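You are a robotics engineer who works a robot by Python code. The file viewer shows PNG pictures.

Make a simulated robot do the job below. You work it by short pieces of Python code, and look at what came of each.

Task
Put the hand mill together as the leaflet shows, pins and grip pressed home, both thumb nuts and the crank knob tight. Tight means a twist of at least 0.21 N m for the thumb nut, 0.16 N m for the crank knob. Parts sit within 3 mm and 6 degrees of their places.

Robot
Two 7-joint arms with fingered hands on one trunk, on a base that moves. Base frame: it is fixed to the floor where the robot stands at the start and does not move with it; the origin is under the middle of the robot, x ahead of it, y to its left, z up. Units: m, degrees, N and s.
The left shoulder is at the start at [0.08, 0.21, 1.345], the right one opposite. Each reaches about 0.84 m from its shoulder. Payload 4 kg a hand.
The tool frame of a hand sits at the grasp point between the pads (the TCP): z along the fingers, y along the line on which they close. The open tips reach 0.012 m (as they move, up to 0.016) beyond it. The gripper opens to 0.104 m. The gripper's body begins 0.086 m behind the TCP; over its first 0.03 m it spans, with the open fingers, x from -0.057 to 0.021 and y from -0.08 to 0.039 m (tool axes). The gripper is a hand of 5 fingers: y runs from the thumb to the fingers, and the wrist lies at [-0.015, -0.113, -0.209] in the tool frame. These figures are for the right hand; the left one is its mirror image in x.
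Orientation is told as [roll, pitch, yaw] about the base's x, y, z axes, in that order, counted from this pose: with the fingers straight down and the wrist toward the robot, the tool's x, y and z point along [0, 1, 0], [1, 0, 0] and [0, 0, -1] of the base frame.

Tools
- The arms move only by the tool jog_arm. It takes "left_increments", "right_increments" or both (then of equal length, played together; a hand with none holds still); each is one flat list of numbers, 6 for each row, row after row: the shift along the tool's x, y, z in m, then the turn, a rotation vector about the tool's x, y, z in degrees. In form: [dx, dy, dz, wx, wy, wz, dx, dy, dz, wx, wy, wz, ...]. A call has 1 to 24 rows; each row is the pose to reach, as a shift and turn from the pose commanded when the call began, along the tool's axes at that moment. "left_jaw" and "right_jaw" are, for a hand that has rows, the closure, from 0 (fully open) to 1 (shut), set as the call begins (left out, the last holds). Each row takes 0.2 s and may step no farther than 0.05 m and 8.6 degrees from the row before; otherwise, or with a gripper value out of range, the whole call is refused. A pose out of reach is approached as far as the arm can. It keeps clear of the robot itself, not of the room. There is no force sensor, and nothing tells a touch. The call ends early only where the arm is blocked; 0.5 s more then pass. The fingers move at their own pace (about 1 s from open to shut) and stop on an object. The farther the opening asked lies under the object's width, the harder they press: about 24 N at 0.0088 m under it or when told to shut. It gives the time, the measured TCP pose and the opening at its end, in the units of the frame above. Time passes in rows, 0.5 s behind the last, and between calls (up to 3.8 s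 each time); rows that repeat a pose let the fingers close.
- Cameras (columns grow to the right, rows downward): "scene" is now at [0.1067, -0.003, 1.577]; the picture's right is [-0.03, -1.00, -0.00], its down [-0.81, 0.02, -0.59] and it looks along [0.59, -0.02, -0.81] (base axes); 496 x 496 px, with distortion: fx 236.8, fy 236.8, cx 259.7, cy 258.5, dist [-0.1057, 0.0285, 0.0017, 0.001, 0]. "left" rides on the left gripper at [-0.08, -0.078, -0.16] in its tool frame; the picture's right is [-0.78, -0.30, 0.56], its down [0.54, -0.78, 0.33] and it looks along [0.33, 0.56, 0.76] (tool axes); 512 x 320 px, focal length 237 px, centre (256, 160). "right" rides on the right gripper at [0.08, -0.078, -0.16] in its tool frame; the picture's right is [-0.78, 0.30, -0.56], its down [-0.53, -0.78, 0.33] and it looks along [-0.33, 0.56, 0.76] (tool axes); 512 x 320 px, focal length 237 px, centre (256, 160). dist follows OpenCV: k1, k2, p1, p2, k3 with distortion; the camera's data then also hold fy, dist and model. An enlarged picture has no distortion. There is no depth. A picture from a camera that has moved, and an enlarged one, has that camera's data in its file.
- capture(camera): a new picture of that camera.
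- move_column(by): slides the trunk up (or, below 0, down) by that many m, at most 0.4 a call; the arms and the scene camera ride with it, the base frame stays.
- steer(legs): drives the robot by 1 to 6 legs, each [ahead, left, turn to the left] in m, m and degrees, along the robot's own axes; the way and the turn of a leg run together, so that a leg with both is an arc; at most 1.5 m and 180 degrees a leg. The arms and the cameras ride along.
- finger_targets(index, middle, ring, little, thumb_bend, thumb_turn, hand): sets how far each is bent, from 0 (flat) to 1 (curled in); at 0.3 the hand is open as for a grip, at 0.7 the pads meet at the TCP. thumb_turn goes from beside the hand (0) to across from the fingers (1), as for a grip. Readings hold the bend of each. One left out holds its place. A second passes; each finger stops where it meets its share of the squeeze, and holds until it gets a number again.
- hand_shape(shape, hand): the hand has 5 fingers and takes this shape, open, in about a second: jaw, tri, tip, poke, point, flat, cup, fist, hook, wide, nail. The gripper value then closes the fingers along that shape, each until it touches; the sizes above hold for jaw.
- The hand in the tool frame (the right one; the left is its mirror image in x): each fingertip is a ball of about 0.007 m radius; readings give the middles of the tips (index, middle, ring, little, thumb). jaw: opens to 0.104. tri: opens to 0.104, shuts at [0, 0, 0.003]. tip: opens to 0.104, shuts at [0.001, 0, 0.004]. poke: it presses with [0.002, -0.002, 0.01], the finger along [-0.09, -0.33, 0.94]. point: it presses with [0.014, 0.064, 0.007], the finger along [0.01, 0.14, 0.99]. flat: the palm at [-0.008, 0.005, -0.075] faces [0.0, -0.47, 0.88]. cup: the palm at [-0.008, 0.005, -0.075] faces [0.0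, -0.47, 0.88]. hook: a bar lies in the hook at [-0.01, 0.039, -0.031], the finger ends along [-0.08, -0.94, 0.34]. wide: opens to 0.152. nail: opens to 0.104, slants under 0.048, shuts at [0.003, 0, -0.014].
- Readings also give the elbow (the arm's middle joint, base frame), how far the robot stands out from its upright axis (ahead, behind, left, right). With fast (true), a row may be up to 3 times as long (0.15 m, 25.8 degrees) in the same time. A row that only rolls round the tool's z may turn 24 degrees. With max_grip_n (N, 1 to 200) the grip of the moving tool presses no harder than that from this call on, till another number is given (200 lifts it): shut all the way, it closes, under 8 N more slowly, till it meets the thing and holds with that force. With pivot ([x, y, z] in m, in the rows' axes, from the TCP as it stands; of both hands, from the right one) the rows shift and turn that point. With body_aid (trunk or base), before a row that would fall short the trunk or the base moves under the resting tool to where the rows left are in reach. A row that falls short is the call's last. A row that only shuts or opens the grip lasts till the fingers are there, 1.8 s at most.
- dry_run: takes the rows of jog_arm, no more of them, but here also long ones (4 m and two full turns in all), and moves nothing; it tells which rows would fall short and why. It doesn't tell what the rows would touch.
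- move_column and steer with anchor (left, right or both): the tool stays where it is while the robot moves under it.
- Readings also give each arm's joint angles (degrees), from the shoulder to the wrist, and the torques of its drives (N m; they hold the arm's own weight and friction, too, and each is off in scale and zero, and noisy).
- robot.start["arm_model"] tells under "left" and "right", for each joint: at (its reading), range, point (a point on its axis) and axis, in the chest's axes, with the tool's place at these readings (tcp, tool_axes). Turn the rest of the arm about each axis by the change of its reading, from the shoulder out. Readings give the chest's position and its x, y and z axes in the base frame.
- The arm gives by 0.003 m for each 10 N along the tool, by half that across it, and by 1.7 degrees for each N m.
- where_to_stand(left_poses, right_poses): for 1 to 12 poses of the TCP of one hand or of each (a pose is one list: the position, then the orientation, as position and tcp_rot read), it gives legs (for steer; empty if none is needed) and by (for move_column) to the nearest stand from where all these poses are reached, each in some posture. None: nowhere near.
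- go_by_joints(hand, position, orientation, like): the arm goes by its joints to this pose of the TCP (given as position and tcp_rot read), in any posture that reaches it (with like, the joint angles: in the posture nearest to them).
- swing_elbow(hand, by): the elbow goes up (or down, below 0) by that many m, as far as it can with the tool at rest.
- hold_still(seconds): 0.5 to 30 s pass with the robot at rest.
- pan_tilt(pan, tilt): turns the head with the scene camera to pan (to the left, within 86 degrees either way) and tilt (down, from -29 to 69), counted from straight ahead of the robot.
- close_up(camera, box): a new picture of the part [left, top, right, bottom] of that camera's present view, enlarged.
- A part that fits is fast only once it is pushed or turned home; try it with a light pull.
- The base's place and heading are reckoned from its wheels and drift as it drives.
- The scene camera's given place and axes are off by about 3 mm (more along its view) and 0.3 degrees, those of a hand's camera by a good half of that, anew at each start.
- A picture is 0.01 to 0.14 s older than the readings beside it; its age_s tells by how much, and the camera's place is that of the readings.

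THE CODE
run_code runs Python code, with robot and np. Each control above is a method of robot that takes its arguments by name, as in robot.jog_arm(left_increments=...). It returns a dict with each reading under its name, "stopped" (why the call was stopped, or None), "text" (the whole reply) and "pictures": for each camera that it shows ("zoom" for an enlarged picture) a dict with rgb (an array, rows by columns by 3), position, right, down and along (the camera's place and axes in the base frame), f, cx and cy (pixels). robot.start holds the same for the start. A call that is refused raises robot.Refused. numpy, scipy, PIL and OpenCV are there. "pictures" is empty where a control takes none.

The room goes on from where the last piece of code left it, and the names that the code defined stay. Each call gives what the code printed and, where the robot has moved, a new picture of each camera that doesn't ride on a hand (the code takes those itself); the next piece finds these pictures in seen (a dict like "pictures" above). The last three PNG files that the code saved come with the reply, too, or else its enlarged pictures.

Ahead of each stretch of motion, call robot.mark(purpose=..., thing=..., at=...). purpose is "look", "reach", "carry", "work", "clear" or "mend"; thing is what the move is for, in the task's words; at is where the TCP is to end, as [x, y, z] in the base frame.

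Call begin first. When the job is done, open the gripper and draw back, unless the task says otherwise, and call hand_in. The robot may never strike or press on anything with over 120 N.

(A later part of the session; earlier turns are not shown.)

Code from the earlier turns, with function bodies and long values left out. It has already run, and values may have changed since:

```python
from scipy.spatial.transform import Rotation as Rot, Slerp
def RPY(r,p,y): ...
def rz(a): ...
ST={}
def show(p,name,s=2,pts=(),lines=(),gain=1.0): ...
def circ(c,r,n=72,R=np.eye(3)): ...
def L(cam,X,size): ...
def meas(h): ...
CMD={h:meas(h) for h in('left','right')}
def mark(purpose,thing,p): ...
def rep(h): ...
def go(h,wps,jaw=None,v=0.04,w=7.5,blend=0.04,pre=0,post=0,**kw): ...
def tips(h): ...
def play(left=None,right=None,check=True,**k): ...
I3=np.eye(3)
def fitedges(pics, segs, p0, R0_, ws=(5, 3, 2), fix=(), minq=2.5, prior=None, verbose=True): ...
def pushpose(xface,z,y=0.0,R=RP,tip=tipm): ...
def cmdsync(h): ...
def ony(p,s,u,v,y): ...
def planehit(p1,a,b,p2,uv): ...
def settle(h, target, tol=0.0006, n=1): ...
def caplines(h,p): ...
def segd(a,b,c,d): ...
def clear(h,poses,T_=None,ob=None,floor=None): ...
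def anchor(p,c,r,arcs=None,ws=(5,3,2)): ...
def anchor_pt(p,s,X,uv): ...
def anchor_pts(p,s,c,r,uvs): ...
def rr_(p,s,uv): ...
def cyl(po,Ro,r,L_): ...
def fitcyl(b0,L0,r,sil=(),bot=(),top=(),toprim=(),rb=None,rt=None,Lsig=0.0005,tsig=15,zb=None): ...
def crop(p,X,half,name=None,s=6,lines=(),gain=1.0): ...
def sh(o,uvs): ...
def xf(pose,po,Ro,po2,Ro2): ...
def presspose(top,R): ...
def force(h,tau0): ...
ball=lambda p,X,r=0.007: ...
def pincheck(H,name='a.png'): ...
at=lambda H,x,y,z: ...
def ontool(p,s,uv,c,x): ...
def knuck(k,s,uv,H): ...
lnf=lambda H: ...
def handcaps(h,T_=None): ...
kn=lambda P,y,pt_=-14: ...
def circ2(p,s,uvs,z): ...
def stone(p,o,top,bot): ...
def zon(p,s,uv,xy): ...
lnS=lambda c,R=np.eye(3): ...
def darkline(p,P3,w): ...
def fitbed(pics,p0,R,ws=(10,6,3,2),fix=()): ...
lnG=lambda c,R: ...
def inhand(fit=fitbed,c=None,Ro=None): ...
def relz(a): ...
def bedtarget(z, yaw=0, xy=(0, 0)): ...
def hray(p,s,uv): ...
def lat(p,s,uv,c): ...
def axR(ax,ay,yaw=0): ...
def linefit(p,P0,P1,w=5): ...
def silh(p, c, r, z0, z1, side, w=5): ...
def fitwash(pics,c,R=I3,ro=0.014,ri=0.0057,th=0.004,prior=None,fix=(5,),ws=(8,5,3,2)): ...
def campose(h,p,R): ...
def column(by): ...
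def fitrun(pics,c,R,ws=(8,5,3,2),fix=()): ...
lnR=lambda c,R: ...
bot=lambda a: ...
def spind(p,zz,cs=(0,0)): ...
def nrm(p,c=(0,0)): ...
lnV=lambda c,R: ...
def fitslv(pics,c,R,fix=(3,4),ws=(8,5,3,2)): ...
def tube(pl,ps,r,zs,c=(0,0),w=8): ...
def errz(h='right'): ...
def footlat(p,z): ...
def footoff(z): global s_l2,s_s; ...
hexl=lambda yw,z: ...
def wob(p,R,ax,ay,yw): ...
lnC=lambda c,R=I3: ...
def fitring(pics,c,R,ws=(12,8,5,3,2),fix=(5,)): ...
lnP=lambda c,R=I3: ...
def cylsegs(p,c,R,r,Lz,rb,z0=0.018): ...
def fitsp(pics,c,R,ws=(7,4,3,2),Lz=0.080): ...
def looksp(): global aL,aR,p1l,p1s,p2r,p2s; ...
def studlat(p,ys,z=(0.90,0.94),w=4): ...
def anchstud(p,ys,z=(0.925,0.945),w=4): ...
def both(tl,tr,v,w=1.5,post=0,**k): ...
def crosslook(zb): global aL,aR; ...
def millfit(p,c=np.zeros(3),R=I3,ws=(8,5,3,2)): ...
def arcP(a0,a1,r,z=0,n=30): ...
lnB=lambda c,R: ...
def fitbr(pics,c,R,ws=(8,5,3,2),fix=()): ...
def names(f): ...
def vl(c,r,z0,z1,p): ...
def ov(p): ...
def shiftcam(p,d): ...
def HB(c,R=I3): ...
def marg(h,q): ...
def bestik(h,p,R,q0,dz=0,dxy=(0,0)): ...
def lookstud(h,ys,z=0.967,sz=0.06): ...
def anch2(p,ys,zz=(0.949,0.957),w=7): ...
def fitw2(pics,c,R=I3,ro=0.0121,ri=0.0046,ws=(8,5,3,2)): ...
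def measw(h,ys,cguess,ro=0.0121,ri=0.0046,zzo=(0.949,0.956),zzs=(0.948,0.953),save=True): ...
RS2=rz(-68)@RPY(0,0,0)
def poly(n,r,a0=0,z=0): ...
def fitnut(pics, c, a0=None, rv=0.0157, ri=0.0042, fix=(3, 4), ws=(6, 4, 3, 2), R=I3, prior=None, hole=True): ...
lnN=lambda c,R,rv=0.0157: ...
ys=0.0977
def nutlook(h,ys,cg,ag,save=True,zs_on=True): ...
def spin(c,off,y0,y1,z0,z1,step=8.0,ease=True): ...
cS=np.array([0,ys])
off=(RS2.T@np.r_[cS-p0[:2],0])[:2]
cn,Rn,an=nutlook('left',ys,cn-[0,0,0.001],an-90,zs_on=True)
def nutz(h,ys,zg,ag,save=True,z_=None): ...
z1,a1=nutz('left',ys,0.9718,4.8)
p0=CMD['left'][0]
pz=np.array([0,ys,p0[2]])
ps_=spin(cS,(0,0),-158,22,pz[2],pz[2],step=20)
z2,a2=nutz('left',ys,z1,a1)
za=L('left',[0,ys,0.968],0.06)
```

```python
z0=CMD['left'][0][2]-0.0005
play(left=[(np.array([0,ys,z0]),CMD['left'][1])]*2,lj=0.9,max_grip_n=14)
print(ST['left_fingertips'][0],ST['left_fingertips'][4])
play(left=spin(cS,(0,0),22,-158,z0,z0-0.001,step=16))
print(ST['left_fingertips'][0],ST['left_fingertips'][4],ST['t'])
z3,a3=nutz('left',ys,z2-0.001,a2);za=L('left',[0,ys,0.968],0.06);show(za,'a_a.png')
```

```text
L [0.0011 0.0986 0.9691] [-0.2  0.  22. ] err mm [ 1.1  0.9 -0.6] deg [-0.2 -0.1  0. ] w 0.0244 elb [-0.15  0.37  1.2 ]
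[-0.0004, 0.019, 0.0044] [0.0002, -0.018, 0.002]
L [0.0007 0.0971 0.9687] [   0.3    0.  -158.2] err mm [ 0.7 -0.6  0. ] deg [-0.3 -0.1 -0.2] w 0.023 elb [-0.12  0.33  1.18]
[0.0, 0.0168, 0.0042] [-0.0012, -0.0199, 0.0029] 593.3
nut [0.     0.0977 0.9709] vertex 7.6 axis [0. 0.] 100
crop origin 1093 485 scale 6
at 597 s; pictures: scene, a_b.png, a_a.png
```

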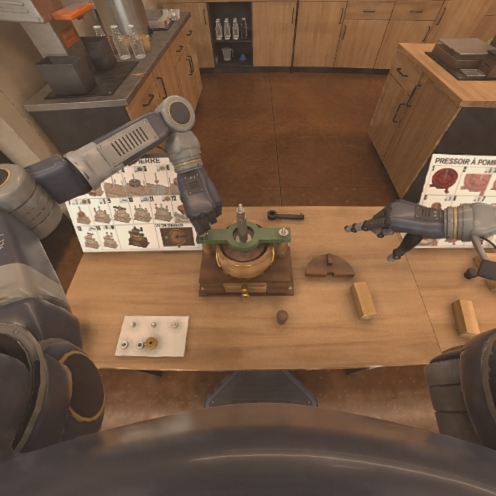

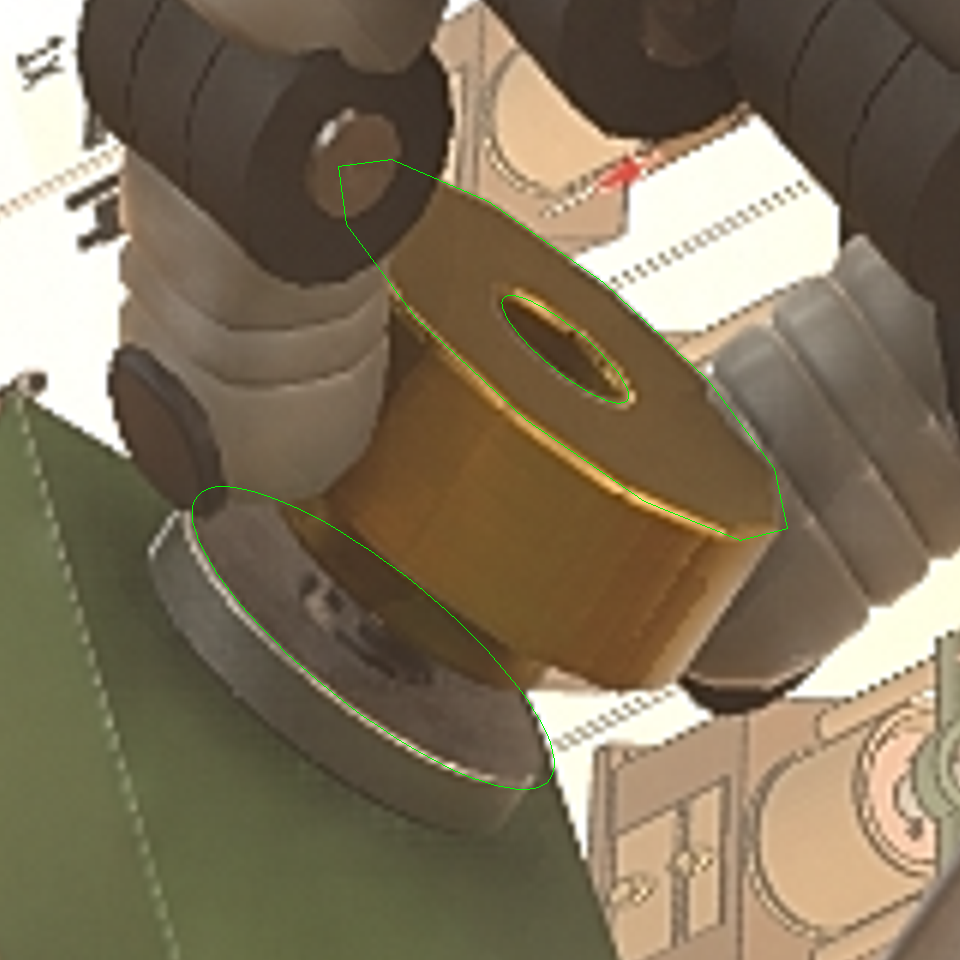

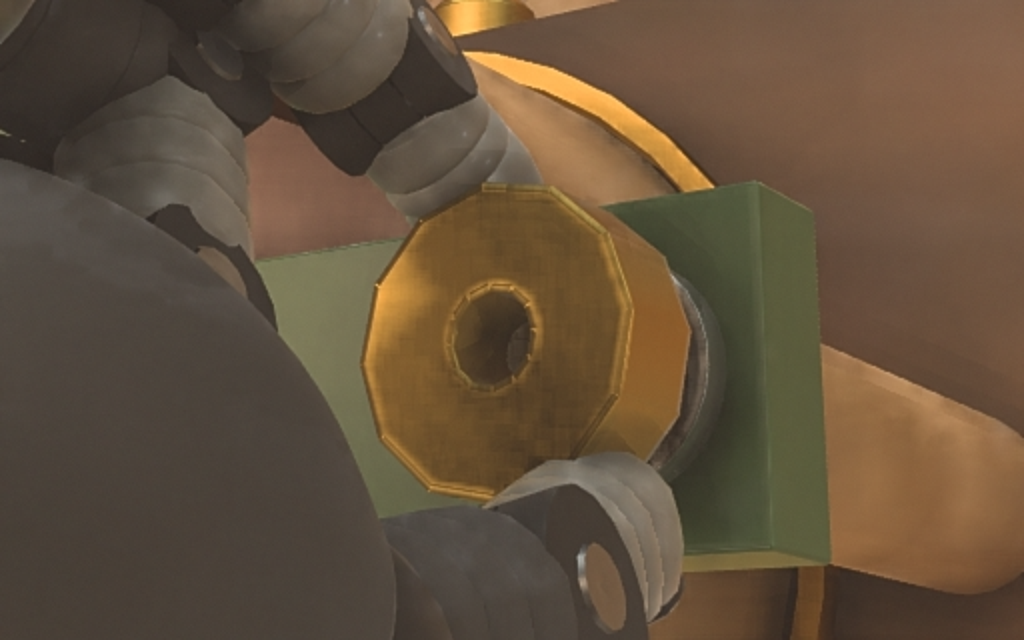

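```python
def stroke(h,c,ya,yb,z,dz,ycur,F=14,jo=0.57,step=17,back=21,off=(0,0)):
    j=h[0]+'j'
    ps=spin(c,off,ycur,ya,CMD[h][0][2],z,step=back)
    play(**{h:[CMD[h]]+ps,j:jo},quiet=True)
    ps=spin(c,off,ya,yb,z,z-dz,step=step)
    play(**{h:[CMD[h]]+ps,j:1.0},max_grip_n=F,quiet=True)
    f=ST[h+'_fingertips'];rep(h);print('   tips',f[0],f[4],ST['t'])
yc=-158;zc_=z3;ac=a3
for k in range(4):
    stroke('left',cS,37,-173,zc_-0.0015,0.0007,yc);yc=-173
    zc_,ac=nutz('left',ys,zc_-0.0007,ac,save=(k==3))
    if zc_<0.9677: break
za=L('left',[0,ys,0.968],0.06);show(za,'a_a.png')
```

```text
left 13 left hand would fall short: row 12, 13 (row 12: joint 6, 7 at its end (1 is at the shoulder); short by 0.001 m and 101.0 degrees; another posture of the arm reaches the last pose; with body_aid the robot looks for a place from which the rows are in reach)
left fingertips at the last pose, as now bent (base frame): [[0.674, -0.308, 0.965], [0.694, -0.304, 1.028], [0.706, -0.315, 1.034], [0.714, -0.324, 1.04], [0.702, -0.286, 0.966]]
Traceback (most recent call last):
  File "code259", line 10, in <module>
    stroke('left',cS,37,-173,zc_-0.0015,0.0007,yc);yc=-173
    ~~~~~~^^^^^^^^^^^^^^^^^^^^^^^^^^^^^^^^^^^^^^^^
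  File "code259", line 4, in stroke
    play(**{h:[CMD[h]]+ps,j:jo},quiet=True)
    ~~~~^^^^^^^^^^^^^^^^^^^^^^^^^^^^^^^^^^^
  File "code44", line 9, in play
    if 'every row is in reach' not in t: print(h,n,t[:900]);raise RuntimeError('dry run')
                                                            ^^^^^^^^^^^^^^^^^^^^^^^^^^^^^
RuntimeError: dry run
at 599 s; pictures: scene
```

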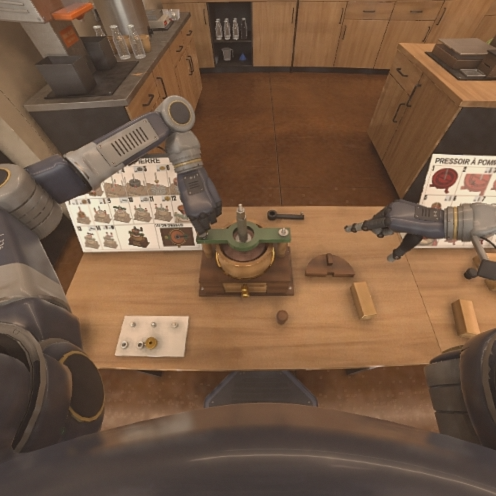

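```python
def rows(h,poses,c=None):
    p0,Ra=c or CMD[h];o=[];prev=np.zeros(3)
    for p,R in poses:
        w=np.degrees(Rot.from_matrix(Ra.T@R).as_rotvec());n=np.linalg.norm(w)
        if n>60:
            w2=w*(n-360)/n
            if np.linalg.norm(w2-prev)<np.linalg.norm(w-prev): w=w2
        prev=w;o+=list(Ra.T@(p-p0))+list(w)
    return [float(x) for x in o]
yc=-158;zc_=z3;ac=a3
for k in range(4):
    stroke('left',cS,37,-173,zc_-0.0015,0.0007,yc);yc=-173
    zc_,ac=nutz('left',ys,zc_-0.0007,ac,save=(k==3))
    if zc_<0.9677: break
za=L('left',[0,ys,0.968],0.06);show(za,'a_a.png')
```

```text
L [0.0006 0.0983 0.9678] [   0.3   -0.2 -172.8] err mm [ 0.6  0.6 -0.9] deg [-0.3  0.2  0.2] w 0.024 elb [-0.1   0.31  1.21]
   tips [-0.0005, 0.0165, 0.0034] [-0.0008, -0.0192, 0.0029] 610.0
nut [0.     0.0977 0.9705] vertex 22.3 axis [0. 0.] 118
L [0.0013 0.0978 0.9685] [   0.1   -0.4 -172.9] err mm [1.3 0.1 0.2] deg [-0.1  0.4  0.1] w 0.0245 elb [-0.1   0.31  1.2 ]
   tips [0.0002, 0.0188, 0.0025] [-0.0016, -0.0193, 0.0029] 622.0
nut [0.     0.0977 0.9693] vertex 26.3 axis [0. 0.] 118
L [-0.0001  0.0985  0.9671] [   0.3   -0.3 -173.3] err mm [-0.1  0.8  0. ] deg [-0.3  0.3 -0.3] w 0.0229 elb [-0.1   0.31  1.2 ]
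   tips [-0.0014, 0.0168, 0.0038] [-0.0019, -0.0207, 0.0027] 634.2
nut [0.     0.0977 0.9685] vertex 27.2 axis [0. 0.] 119
L [0.001  0.0978 0.9669] [   0.4   -0.3 -173.2] err mm [1.  0.1 0.6] deg [-0.4  0.2 -0.2] w 0.0251 elb [-0.1   0.31  1.2 ]
   tips [0.0005, 0.0169, 0.0024] [-0.0027, -0.02, 0.0031] 646.4
nut [0.     0.0977 0.9681] vertex 31.3 axis [0. 0.] 114
crop origin 1060 481 scale 6
at 650 s; pictures: scene, a_b.png, a_a.png
```

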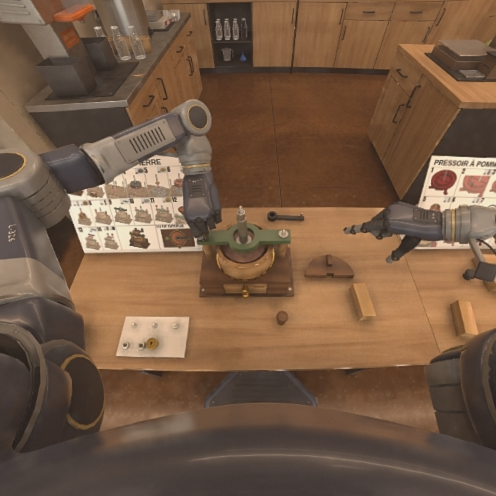

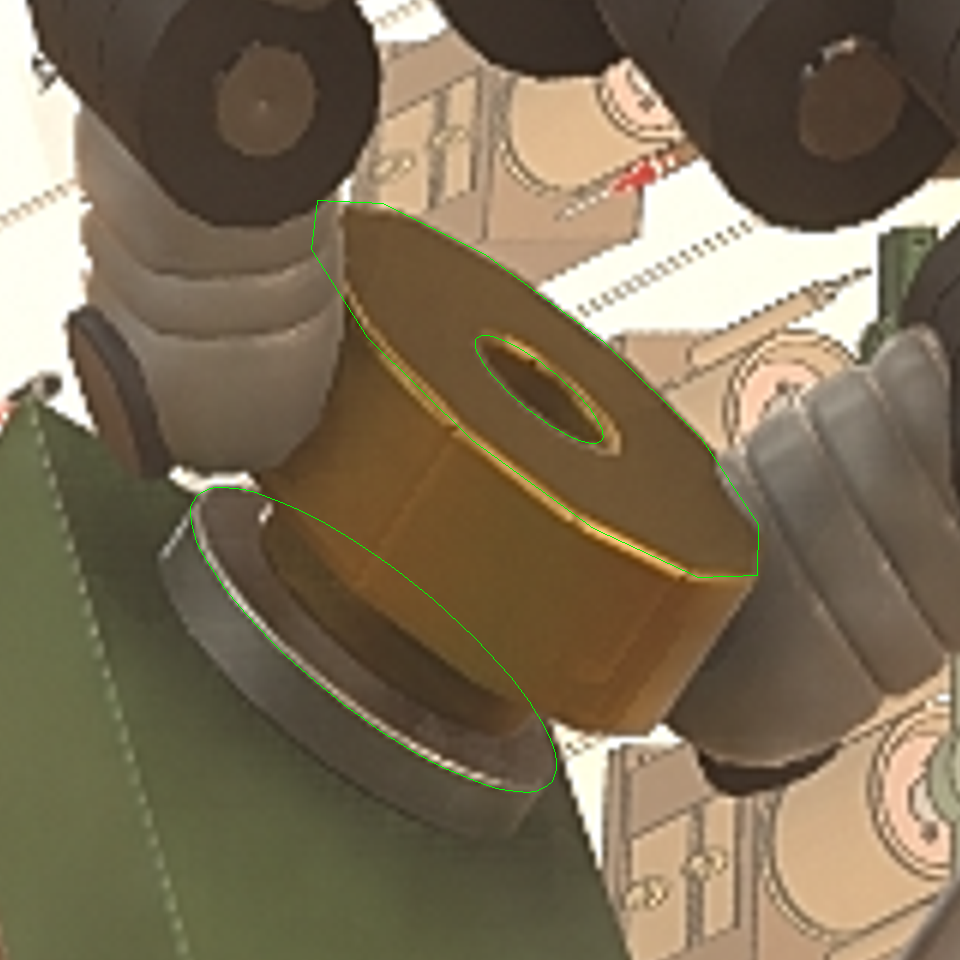

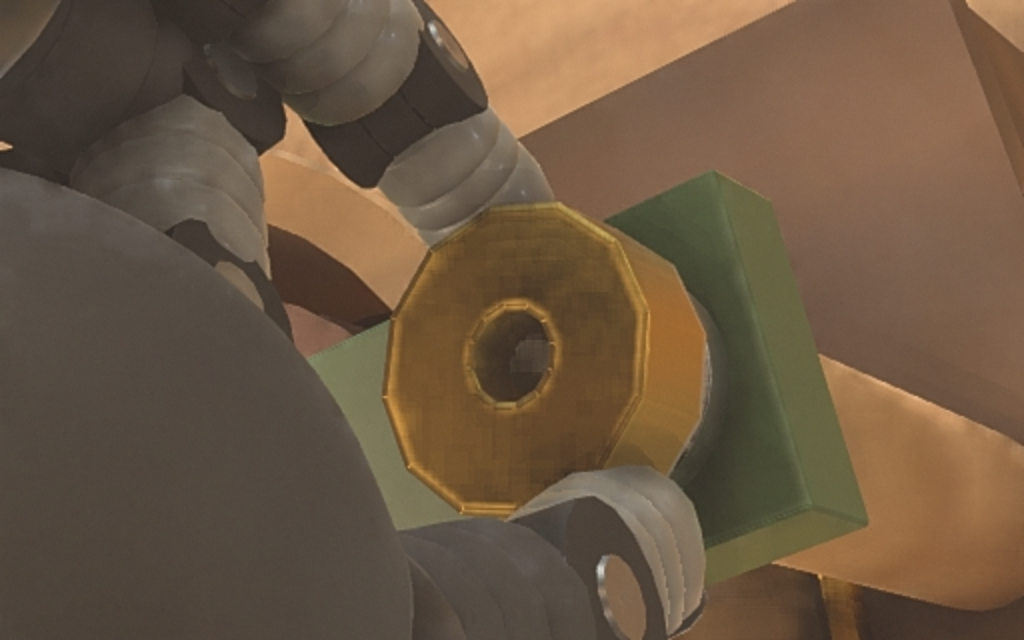

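```python
stroke('left',cS,37,-173,zc_-0.0015,0.0007,yc);yc=-173
zc_,ac=nutz('left',ys,zc_-0.0007,ac)
za=L('left',[0,ys,0.968],0.06);show(za,'a_a.png');print(ST['left_joint torques'])
```

```text
L [0.0019 0.0975 0.9651] [   0.4   -0.4 -173.2] err mm [ 1.9 -0.2 -0.8] deg [-0.4  0.3 -0.2] w 0.0255 elb [-0.1   0.31  1.2 ]
   tips [-0.0011, 0.0186, 0.0033] [-0.002, -0.0205, 0.0036] 661.3
nut [0.     0.0977 0.9668] vertex 24.8 axis [0. 0.] 118
crop origin 1068 471 scale 6
[-0.21, 9.46, 4.27, -0.03, 1.69, -1.35, -0.13]
at 665 s; pictures: scene, a_b.png, a_a.png
```

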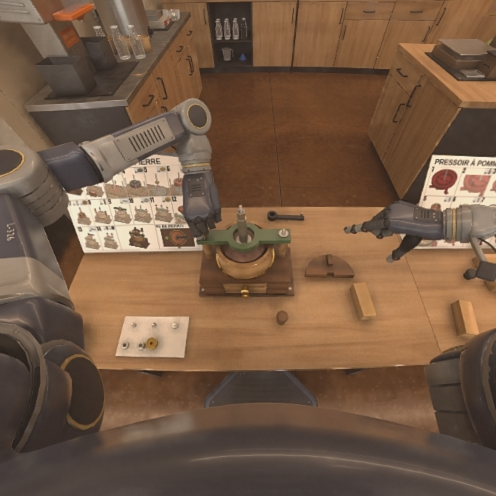

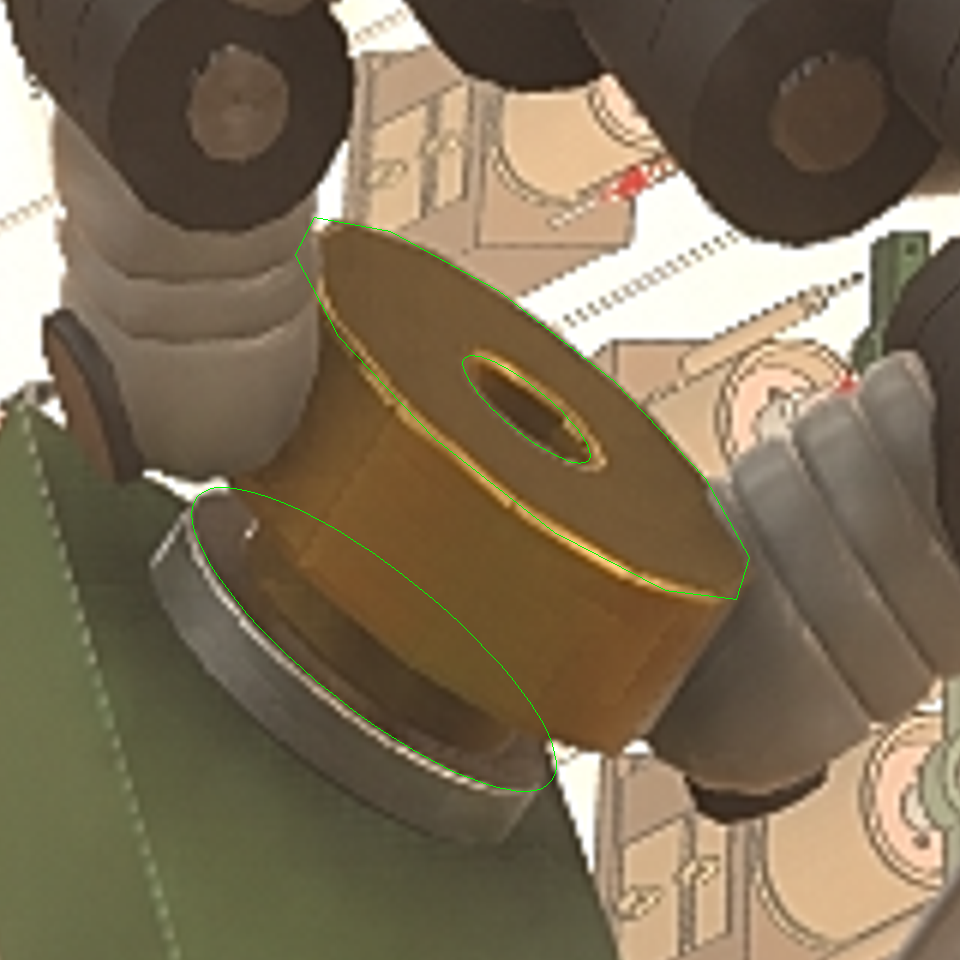

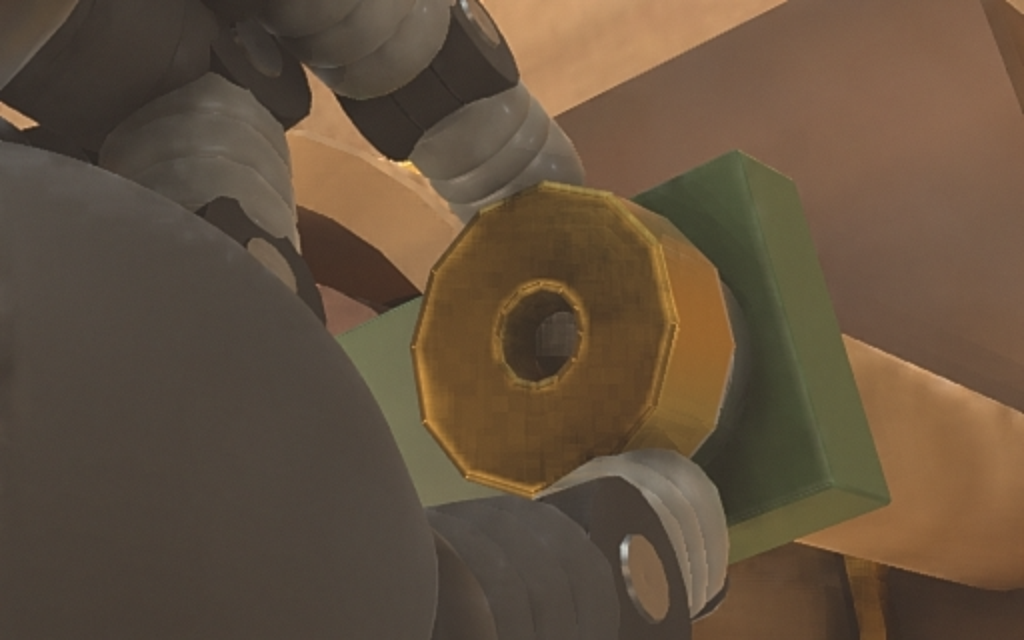

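```python
def nutang(h,c,ag=None,save=None,rv=0.0151):
    za=L(h,c,0.06);cn,Rn,an=fitnut([za],np.array(c,float),a0=ag,rv=rv,fix=(2,3,4),ws=(14,8,4,2))
    if save: show(za,save,lines=lnN(cn,Rn,rv))
    return an,cn
def tq(h):
    p,R=meas(h);er=np.degrees(Rot.from_matrix(R@CMD[h][1].T).as_rotvec());f=np.array(ST[h+'_fingertips'])
    print('  yawerr',round(er[2],2),'idx',f[0],'th',f[4],'dx',round((f[0,0]-f[4,0])*1000,1),'w',ST[h+'_width'],'tau',ST[h+'_joint torques'][4:])
an,_=nutang('left',[0,ys,0.967],24.8);tq('left')
ya=(an+15)%30;z=0.9655;print(ya)
play(left=[CMD['left']]+spin(cS,(0,0),yc,ya,CMD['left'][0][2],z,step=21),lj=0.57)
an,_=nutang('left',[0,ys,0.967],an);tq('left')
play(left=[CMD['left']]*2,lj=1.0,max_grip_n=200);an,_=nutang('left',[0,ys,0.967],an);tq('left')
yc=ya
play(left=spin(cS,(0,0),yc,yc-40,z,z,step=10));yc-=40
an2,_=nutang('left',[0,ys,0.967],None,'a_a.png');tq('left');print('slip mod30',(an2-(an-40)+15)%30-15)
```

```text
nut [0.0019 0.0993 0.967 ] vertex 12.7 axis [0. 0.] 119
  yawerr -0.18 idx [-0.0011  0.0186  0.0033] th [-0.002  -0.0205  0.0036] dx 0.9 w 0.0255 tau [1.69, -1.35, -0.13]
27.669664311128766
L [0.0002 0.0972 0.9653] [ 0.2 -0.1 27.8] err mm [ 0.2 -0.5 -0.2] deg [0.2 0.  0.1] w 0.0461 elb [-0.14  0.36  1.21]
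nut [0.0006 0.0975 0.967 ] vertex 12.7 axis [0. 0.] 120
  yawerr 0.15 idx [0.0002 0.0291 0.0045] th [-0.0002 -0.031   0.0033] dx 0.4 w 0.0461 tau [-0.92, -0.46, -0.13]
L [-0.0002  0.0976  0.9633] [ 0.1  0.  27.4] err mm [-0.2 -0.1 -2.2] deg [ 0.1  0.  -0.3] w 0.0242 elb [-0.14  0.36  1.21]
nut [0.0005 0.0976 0.967 ] vertex 14.5 axis [0. 0.] 117
  yawerr -0.25 idx [-0.0005  0.0205  0.0031] th [-0.0001 -0.0163  0.0022] dx -0.4 w 0.0242 tau [-1.3, -0.61, -0.1]
L [-0.0004  0.0996  0.9652] [ -0.2  -0.2 -12.5] err mm [-0.4  1.9 -0.3] deg [-0.2 -0.2 -0.2] w 0.0219 elb [-0.21  0.42  1.22]
nut [-0.      0.0978  0.967 ] vertex 6.3 axis [0. 0.] 112
  yawerr -0.15 idx [0.0005 0.0191 0.0038] th [ 0.     -0.0172  0.0033] dx 0.5 w 0.0219 tau [-1.05, 1.1, -0.08]
slip mod30 1.7581233115523958
at 683 s; pictures: scene, a_a.png
```

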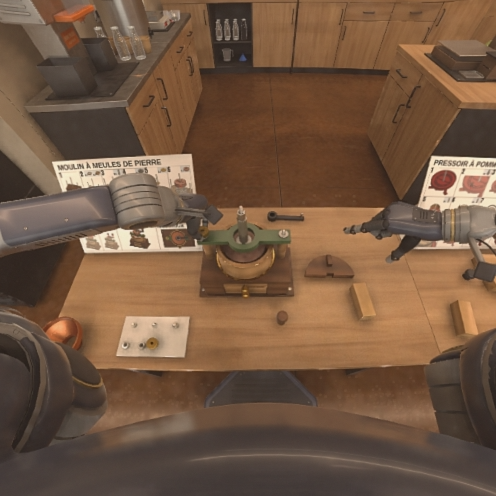

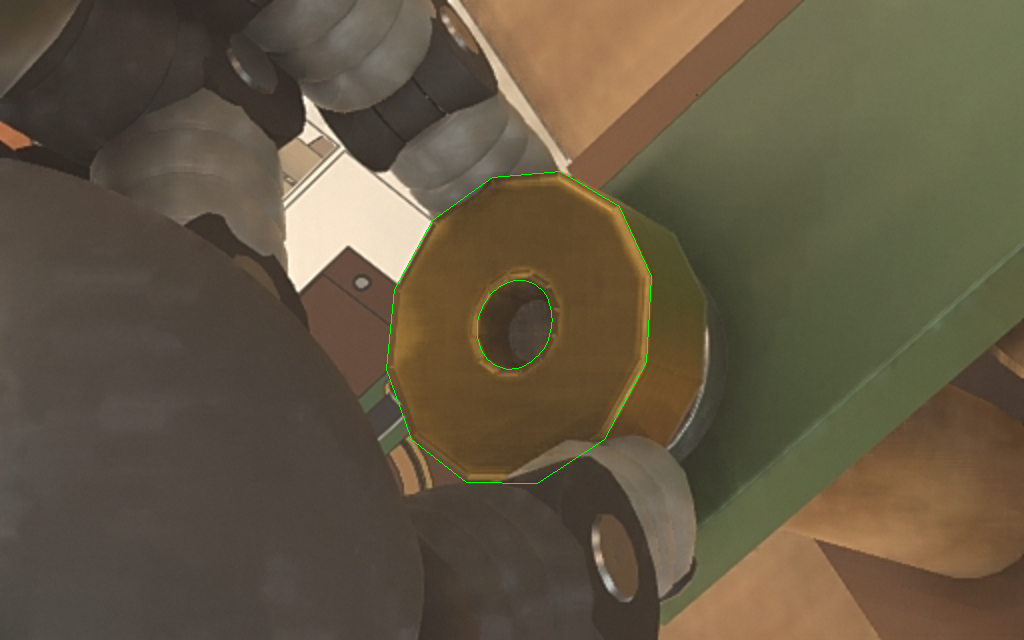

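```python
an=an2
while yc-40>=-175:
    play(left=spin(cS,(0,0),yc,yc-40,z,z,step=13),quiet=True);yc-=40
    an2,_=nutang('left',[0,ys,0.967],None,'a_a.png');tq('left');sl=(an2-(an-40)+10)%30-10;print(yc,'slip mod30',round(sl,1));an=an2
    if abs(sl)>4: break
nutz('left',ys,0.9668,an)
```

```text
nut [0.0009 0.0981 0.967 ] vertex -5.1 axis [0. 0.] 113
  yawerr -0.05 idx [0.0005 0.0191 0.0038] th [ 0.0007 -0.017   0.0025] dx -0.2 w 0.0215 tau [0.75, 1.93, 0.02]
-52.33033568887123 slip mod30 -1.4
nut [0.0002 0.0982 0.967 ] vertex -16.5 axis [0. 0.] 114
  yawerr 0.15 idx [0.0005 0.0191 0.0038] th [ 0.0005 -0.0169  0.003 ] dx 0.0 w 0.0211 tau [2.72, 0.67, 0.03]
-92.33033568887123 slip mod30 -1.4
nut [0.0025 0.0986 0.967 ] vertex 12.8 axis [0. 0.] 107
  yawerr 0.35 idx [0.     0.0182 0.0042] th [-0.0024 -0.0167  0.0033] dx 2.4 w 0.021 tau [2.58, -0.71, -0.06]
-132.33033568887123 slip mod30 9.3
nut [0.     0.0977 0.9668] vertex 5.5 axis [0. 0.] 90
crop origin 1057 482 scale 6
at 698 s; pictures: scene, a_a.png, a_b.png
```

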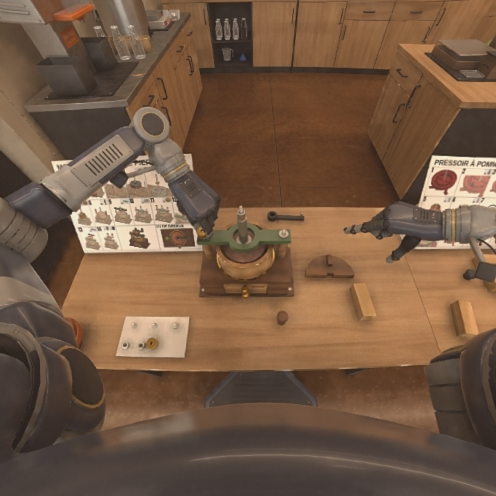

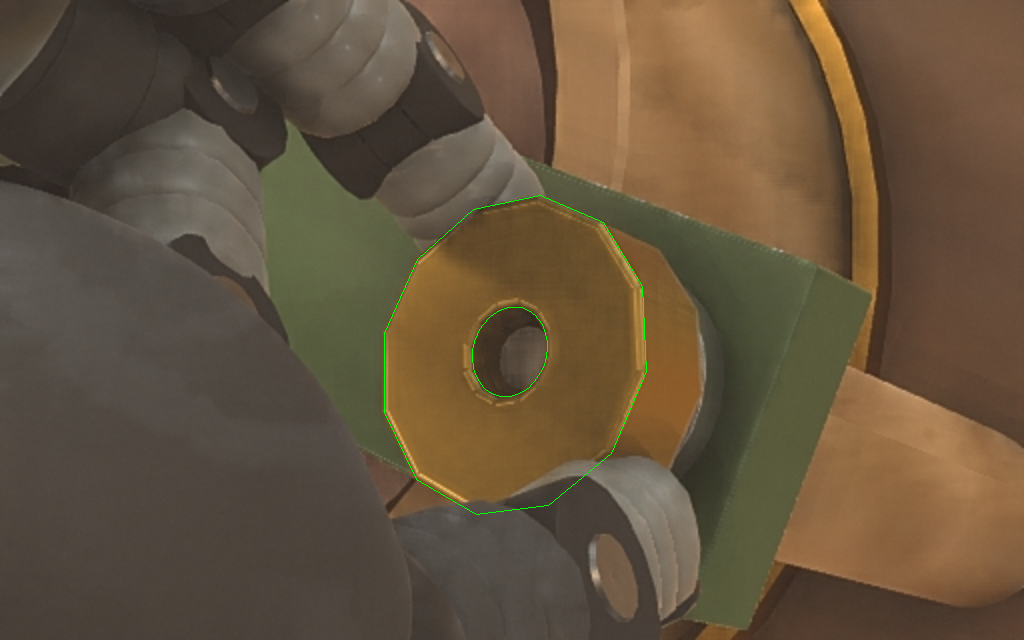

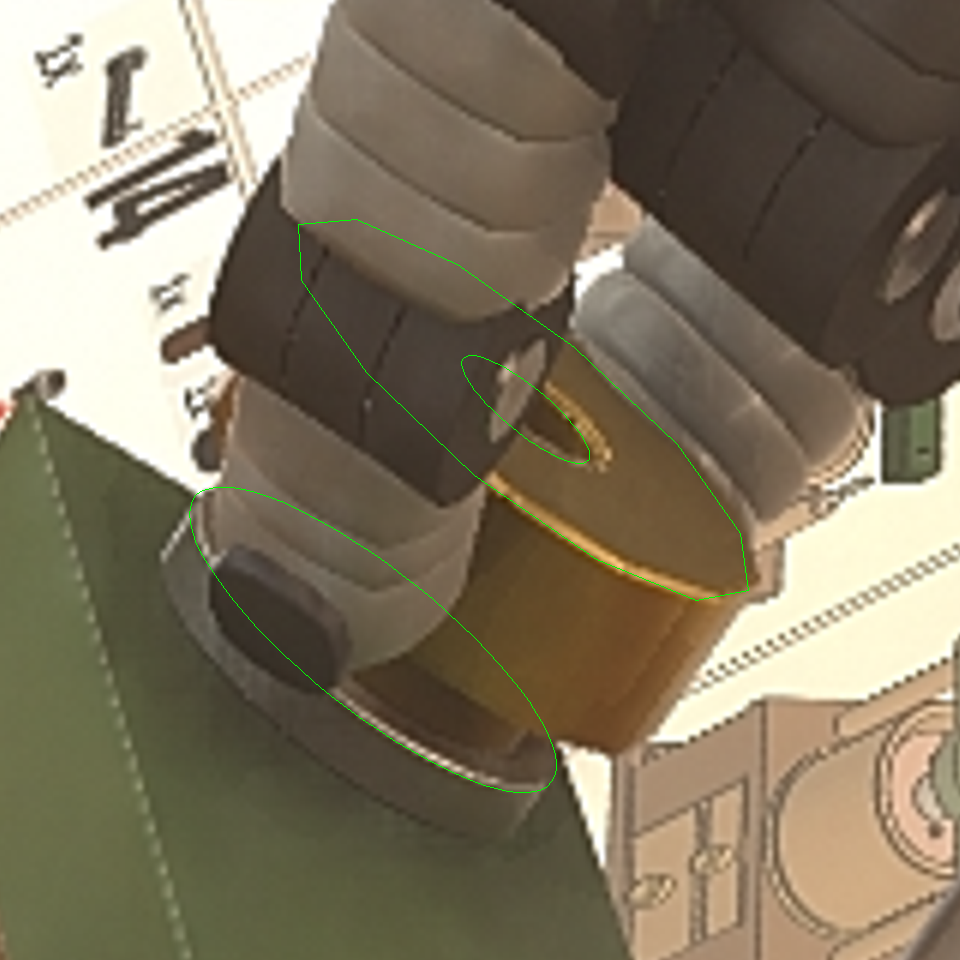

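```python
for k in range(3):
    play(left=spin(cS,(0,0),yc,yc-12,z,z,step=6,ease=False),quiet=True);yc-=12
    an2,_=nutang('left',[0,ys,0.967],None,'a_a.png');tq('left');mv=(an-an2+8)%30-8;print(round(yc),'nut moved',round(mv,1),ST['left_tcp_rot'],np.round(ST['left_joint torques'],2));an=an2
    if mv<2: break
```

```text
nut [0.0016 0.0997 0.967 ] vertex 24.5 axis [0. 0.] 111
  yawerr 0.15 idx [0.0005 0.0181 0.0033] th [ 0.0011 -0.0181  0.0034] dx -0.6 w 0.0211 tau [2.64, -0.81, -0.13]
-144 nut moved 18.2 [0.5, -0.4, 35.9] [-1.19  8.98  5.36  1.03  2.64 -0.81 -0.13]
nut [0.0029 0.0978 0.967 ] vertex -14.9 axis [0. 0.] 110
  yawerr 0.25 idx [0.0005 0.0181 0.0033] th [ 0.0006 -0.0179  0.0029] dx -0.1 w 0.0217 tau [2.48, -1.31, -0.17]
-156 nut moved 9.4 [0.6, -0.1, 24.0] [-0.89  9.33  4.89  0.92  2.48 -1.31 -0.17]
nut [0.0025 0.0986 0.967 ] vertex -23.9 axis [0. 0.] 108
  yawerr 0.25 idx [0.0005 0.0181 0.0033] th [-0.0012 -0.0179  0.0022] dx 1.7 w 0.0219 tau [1.98, -1.39, -0.19]
-168 nut moved 9.0 [0.6, 0.1, 12.0] [-0.62  9.42  4.72  0.23  1.98 -1.39 -0.19]
at 709 s; pictures: scene, a_a.png
```

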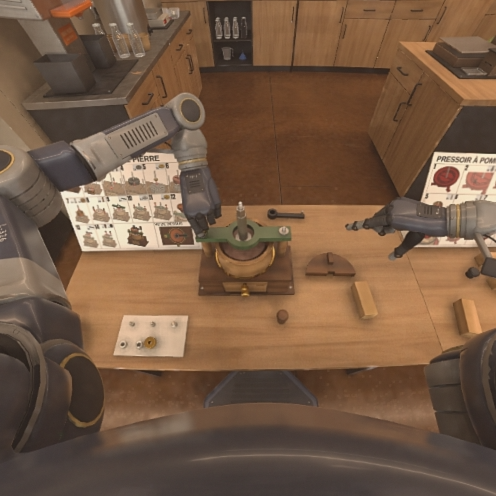

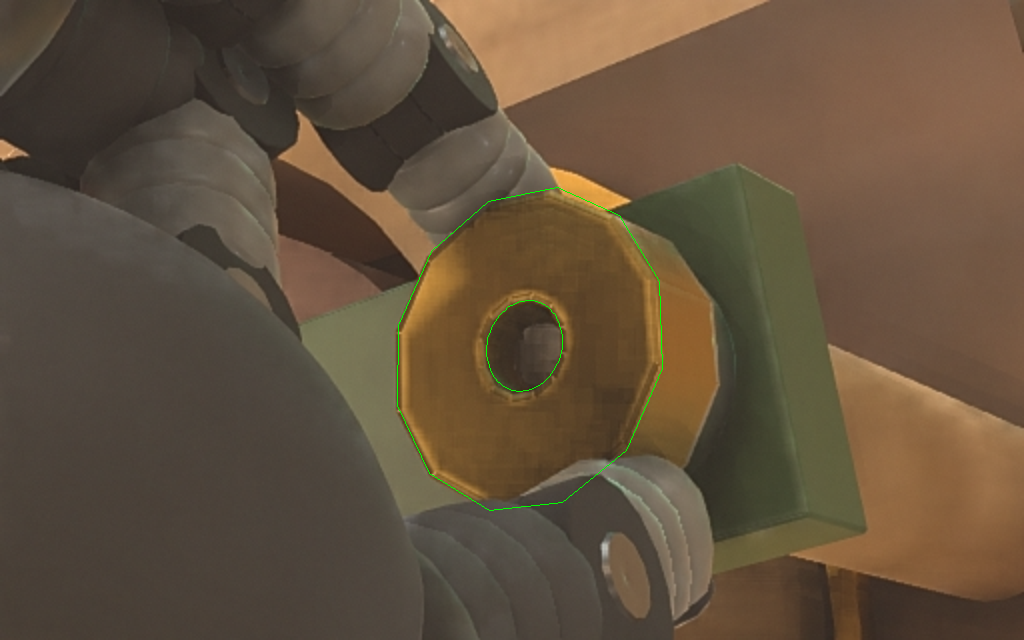

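```python
def nutang(h,c,ag=None,save=None,rv=0.0151):
    za=L(h,c,0.06);best=None
    cn,Rn,an=fitnut([za],np.array(c,float),a0=ag,rv=rv,fix=(3,4),ws=(14,8,4,2))
    if save: show(za,save,lines=lnN(cn,Rn,rv))
    return an%30,cn
import io,contextlib
def q_(f,*a,**k):
    with contextlib.redirect_stdout(io.StringIO()): return f(*a,**k)
an,_=nutang('left',[0,ys,0.966],None)
ya=(an+15)%30-30;print(ya)
play(left=[CMD['left']]+spin(cS,(0,0),yc,ya,CMD['left'][0][2],0.965,step=21),lj=0.57);z=0.965
an,_=nutang('left',[0,ys,0.966],None);tq('left');nutz('left',ys,0.9665,an)
yc=ya;first=True
for k in range(7):
    ps=spin(cS,(0,0),yc,yc-20,z,z,step=7,ease=False)
    if first: play(left=[CMD['left']]*2+ps,lj=1.0,max_grip_n=200,quiet=True);first=False
    else: play(left=ps,quiet=True)
    yc-=20
    an2,c2=q_(nutang,'left',[0,ys,0.966],None,'a_a.png');tq('left');mv=(an-an2+5)%30-5;print(round(yc),'nut moved',round(mv,1),np.round(c2,4));an=an2
    if mv<6: break
```

```text
nut [0.0016 0.097  0.9644] vertex 7.5 axis [0. 0.] 108
-7.4850448319166745
L [-0.      0.0992  0.9645] [-0.3 -0.4 -7.4] err mm [-0.   1.5 -0.5] deg [-0.3 -0.4  0.1] w 0.0454 elb [-0.2   0.42  1.2 ]
nut [0.0019 0.0984 0.9668] vertex 6.3 axis [0. 0.] 120
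  yawerr 0.1 idx [-0.0003  0.0295  0.0044] th [-0.0007 -0.0297  0.0021] dx 0.4 w 0.0454 tau [-0.9, 0.27, -0.16]
nut [0.     0.0977 0.9666] vertex 5.4 axis [0. 0.] 120
crop origin 1069 483 scale 6
  yawerr 0.1 idx [0.     0.0185 0.0033] th [-0.0051 -0.0175  0.0029] dx 5.1 w 0.0244 tau [-1.34, 1.23, -0.23]
-27 nut moved 0.3 [0.0017 0.0973 0.9652]
at 726 s; pictures: scene, a_b.png, a_a.png
```

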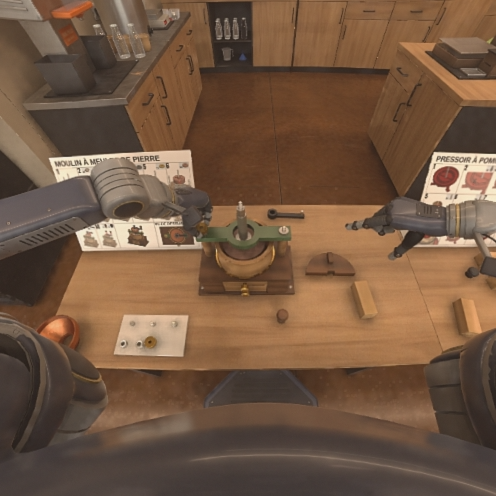

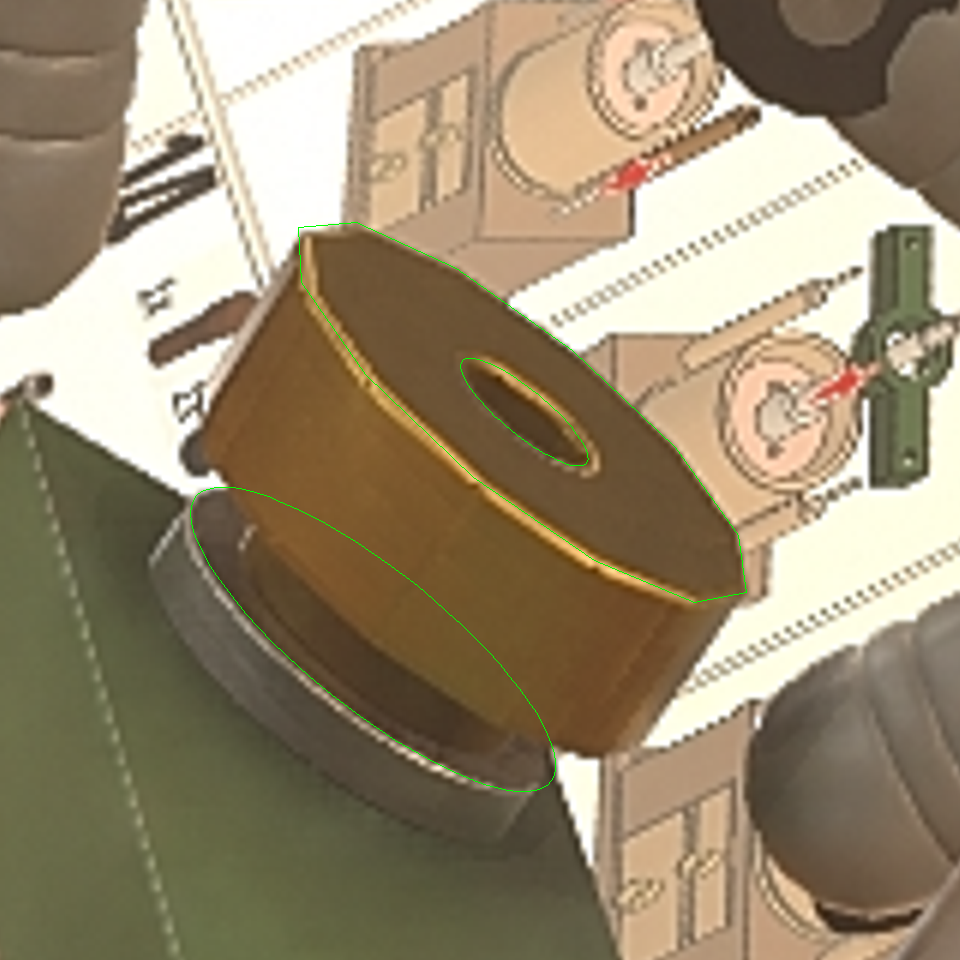

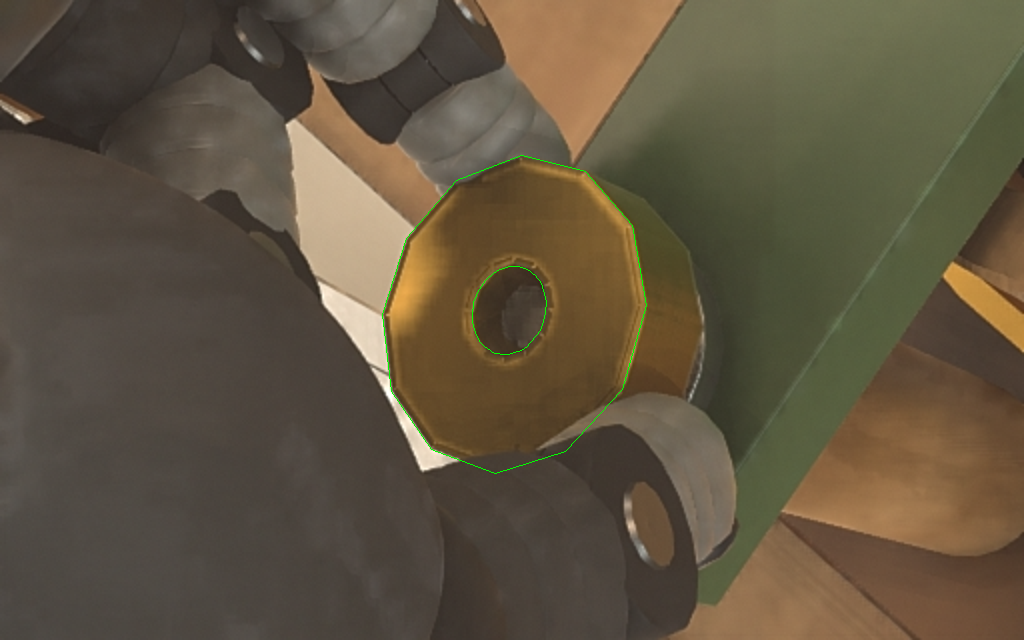

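```python
rep('left');print(ST['left_joint torques'],ST['left_joint angles'],ST['left_bend'])
p,R=meas('left');print('nut in hand',np.round(R.T@(c2-p)*1000,1))
play(left=spin(cS,(0,0),yc,yc-12,z,z,step=4,ease=False));yc-=12
an2,c2=q_(nutang,'left',[0,ys,0.966],None,'a_a.png');tq('left');mv=(an-an2+5)%30-5;print(round(yc),'nut moved',round(mv,1),np.round(c2,4));an=an2
print(ST['left_joint torques'],ST['left_joint angles'],ST['left_bend']);p,R=meas('left');print('nut in hand',np.round(R.T@(c2-p)*1000,1))
zo=L('right',[0,ys,0.966],0.07);show(zo,'a_b.png')
```

```text
L [-0.0006  0.0982  0.9646] [  0.2   0.  -27.4] err mm [-0.6  0.5 -0.4] deg [ 0.2 -0.1  0.1] w 0.0244 elb [-0.22  0.43  1.19]
[0.76, 7.14, 5.5, -1.36, -1.34, 1.23, -0.23] [57.7, 94.3, -91.4, 118.0, 69.6, -56.9, 41.2] [0.61, 0.99, 1.0, 1.0, 0.62, 1.0]
nut in hand [ 0.2  2.5 -0.6]
L [-0.0009  0.0979  0.9647] [  0.2   0.  -39.6] err mm [-0.9  0.2 -0.3] deg [ 0.2 -0.1 -0.1] w 0.0236 elb [-0.23  0.44  1.19]
  yawerr -0.1 idx [0.     0.0185 0.0033] th [-0.0031 -0.0163  0.0031] dx 3.1 w 0.0236 tau [-0.84, 0.71, -0.16]
-39 nut moved 8.0 [0.0016 0.0987 0.9658]
[0.75, 6.93, 5.05, -1.55, -0.84, 0.71, -0.16] [59.8, 92.3, -91.5, 114.7, 79.1, -52.3, 20.4] [0.61, 1.0, 1.0, 1.0, 0.62, 1.0]
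nut in hand [ 2.2  1.5 -1.1]
at 732 s; pictures: scene, a_a.png, a_b.png
```

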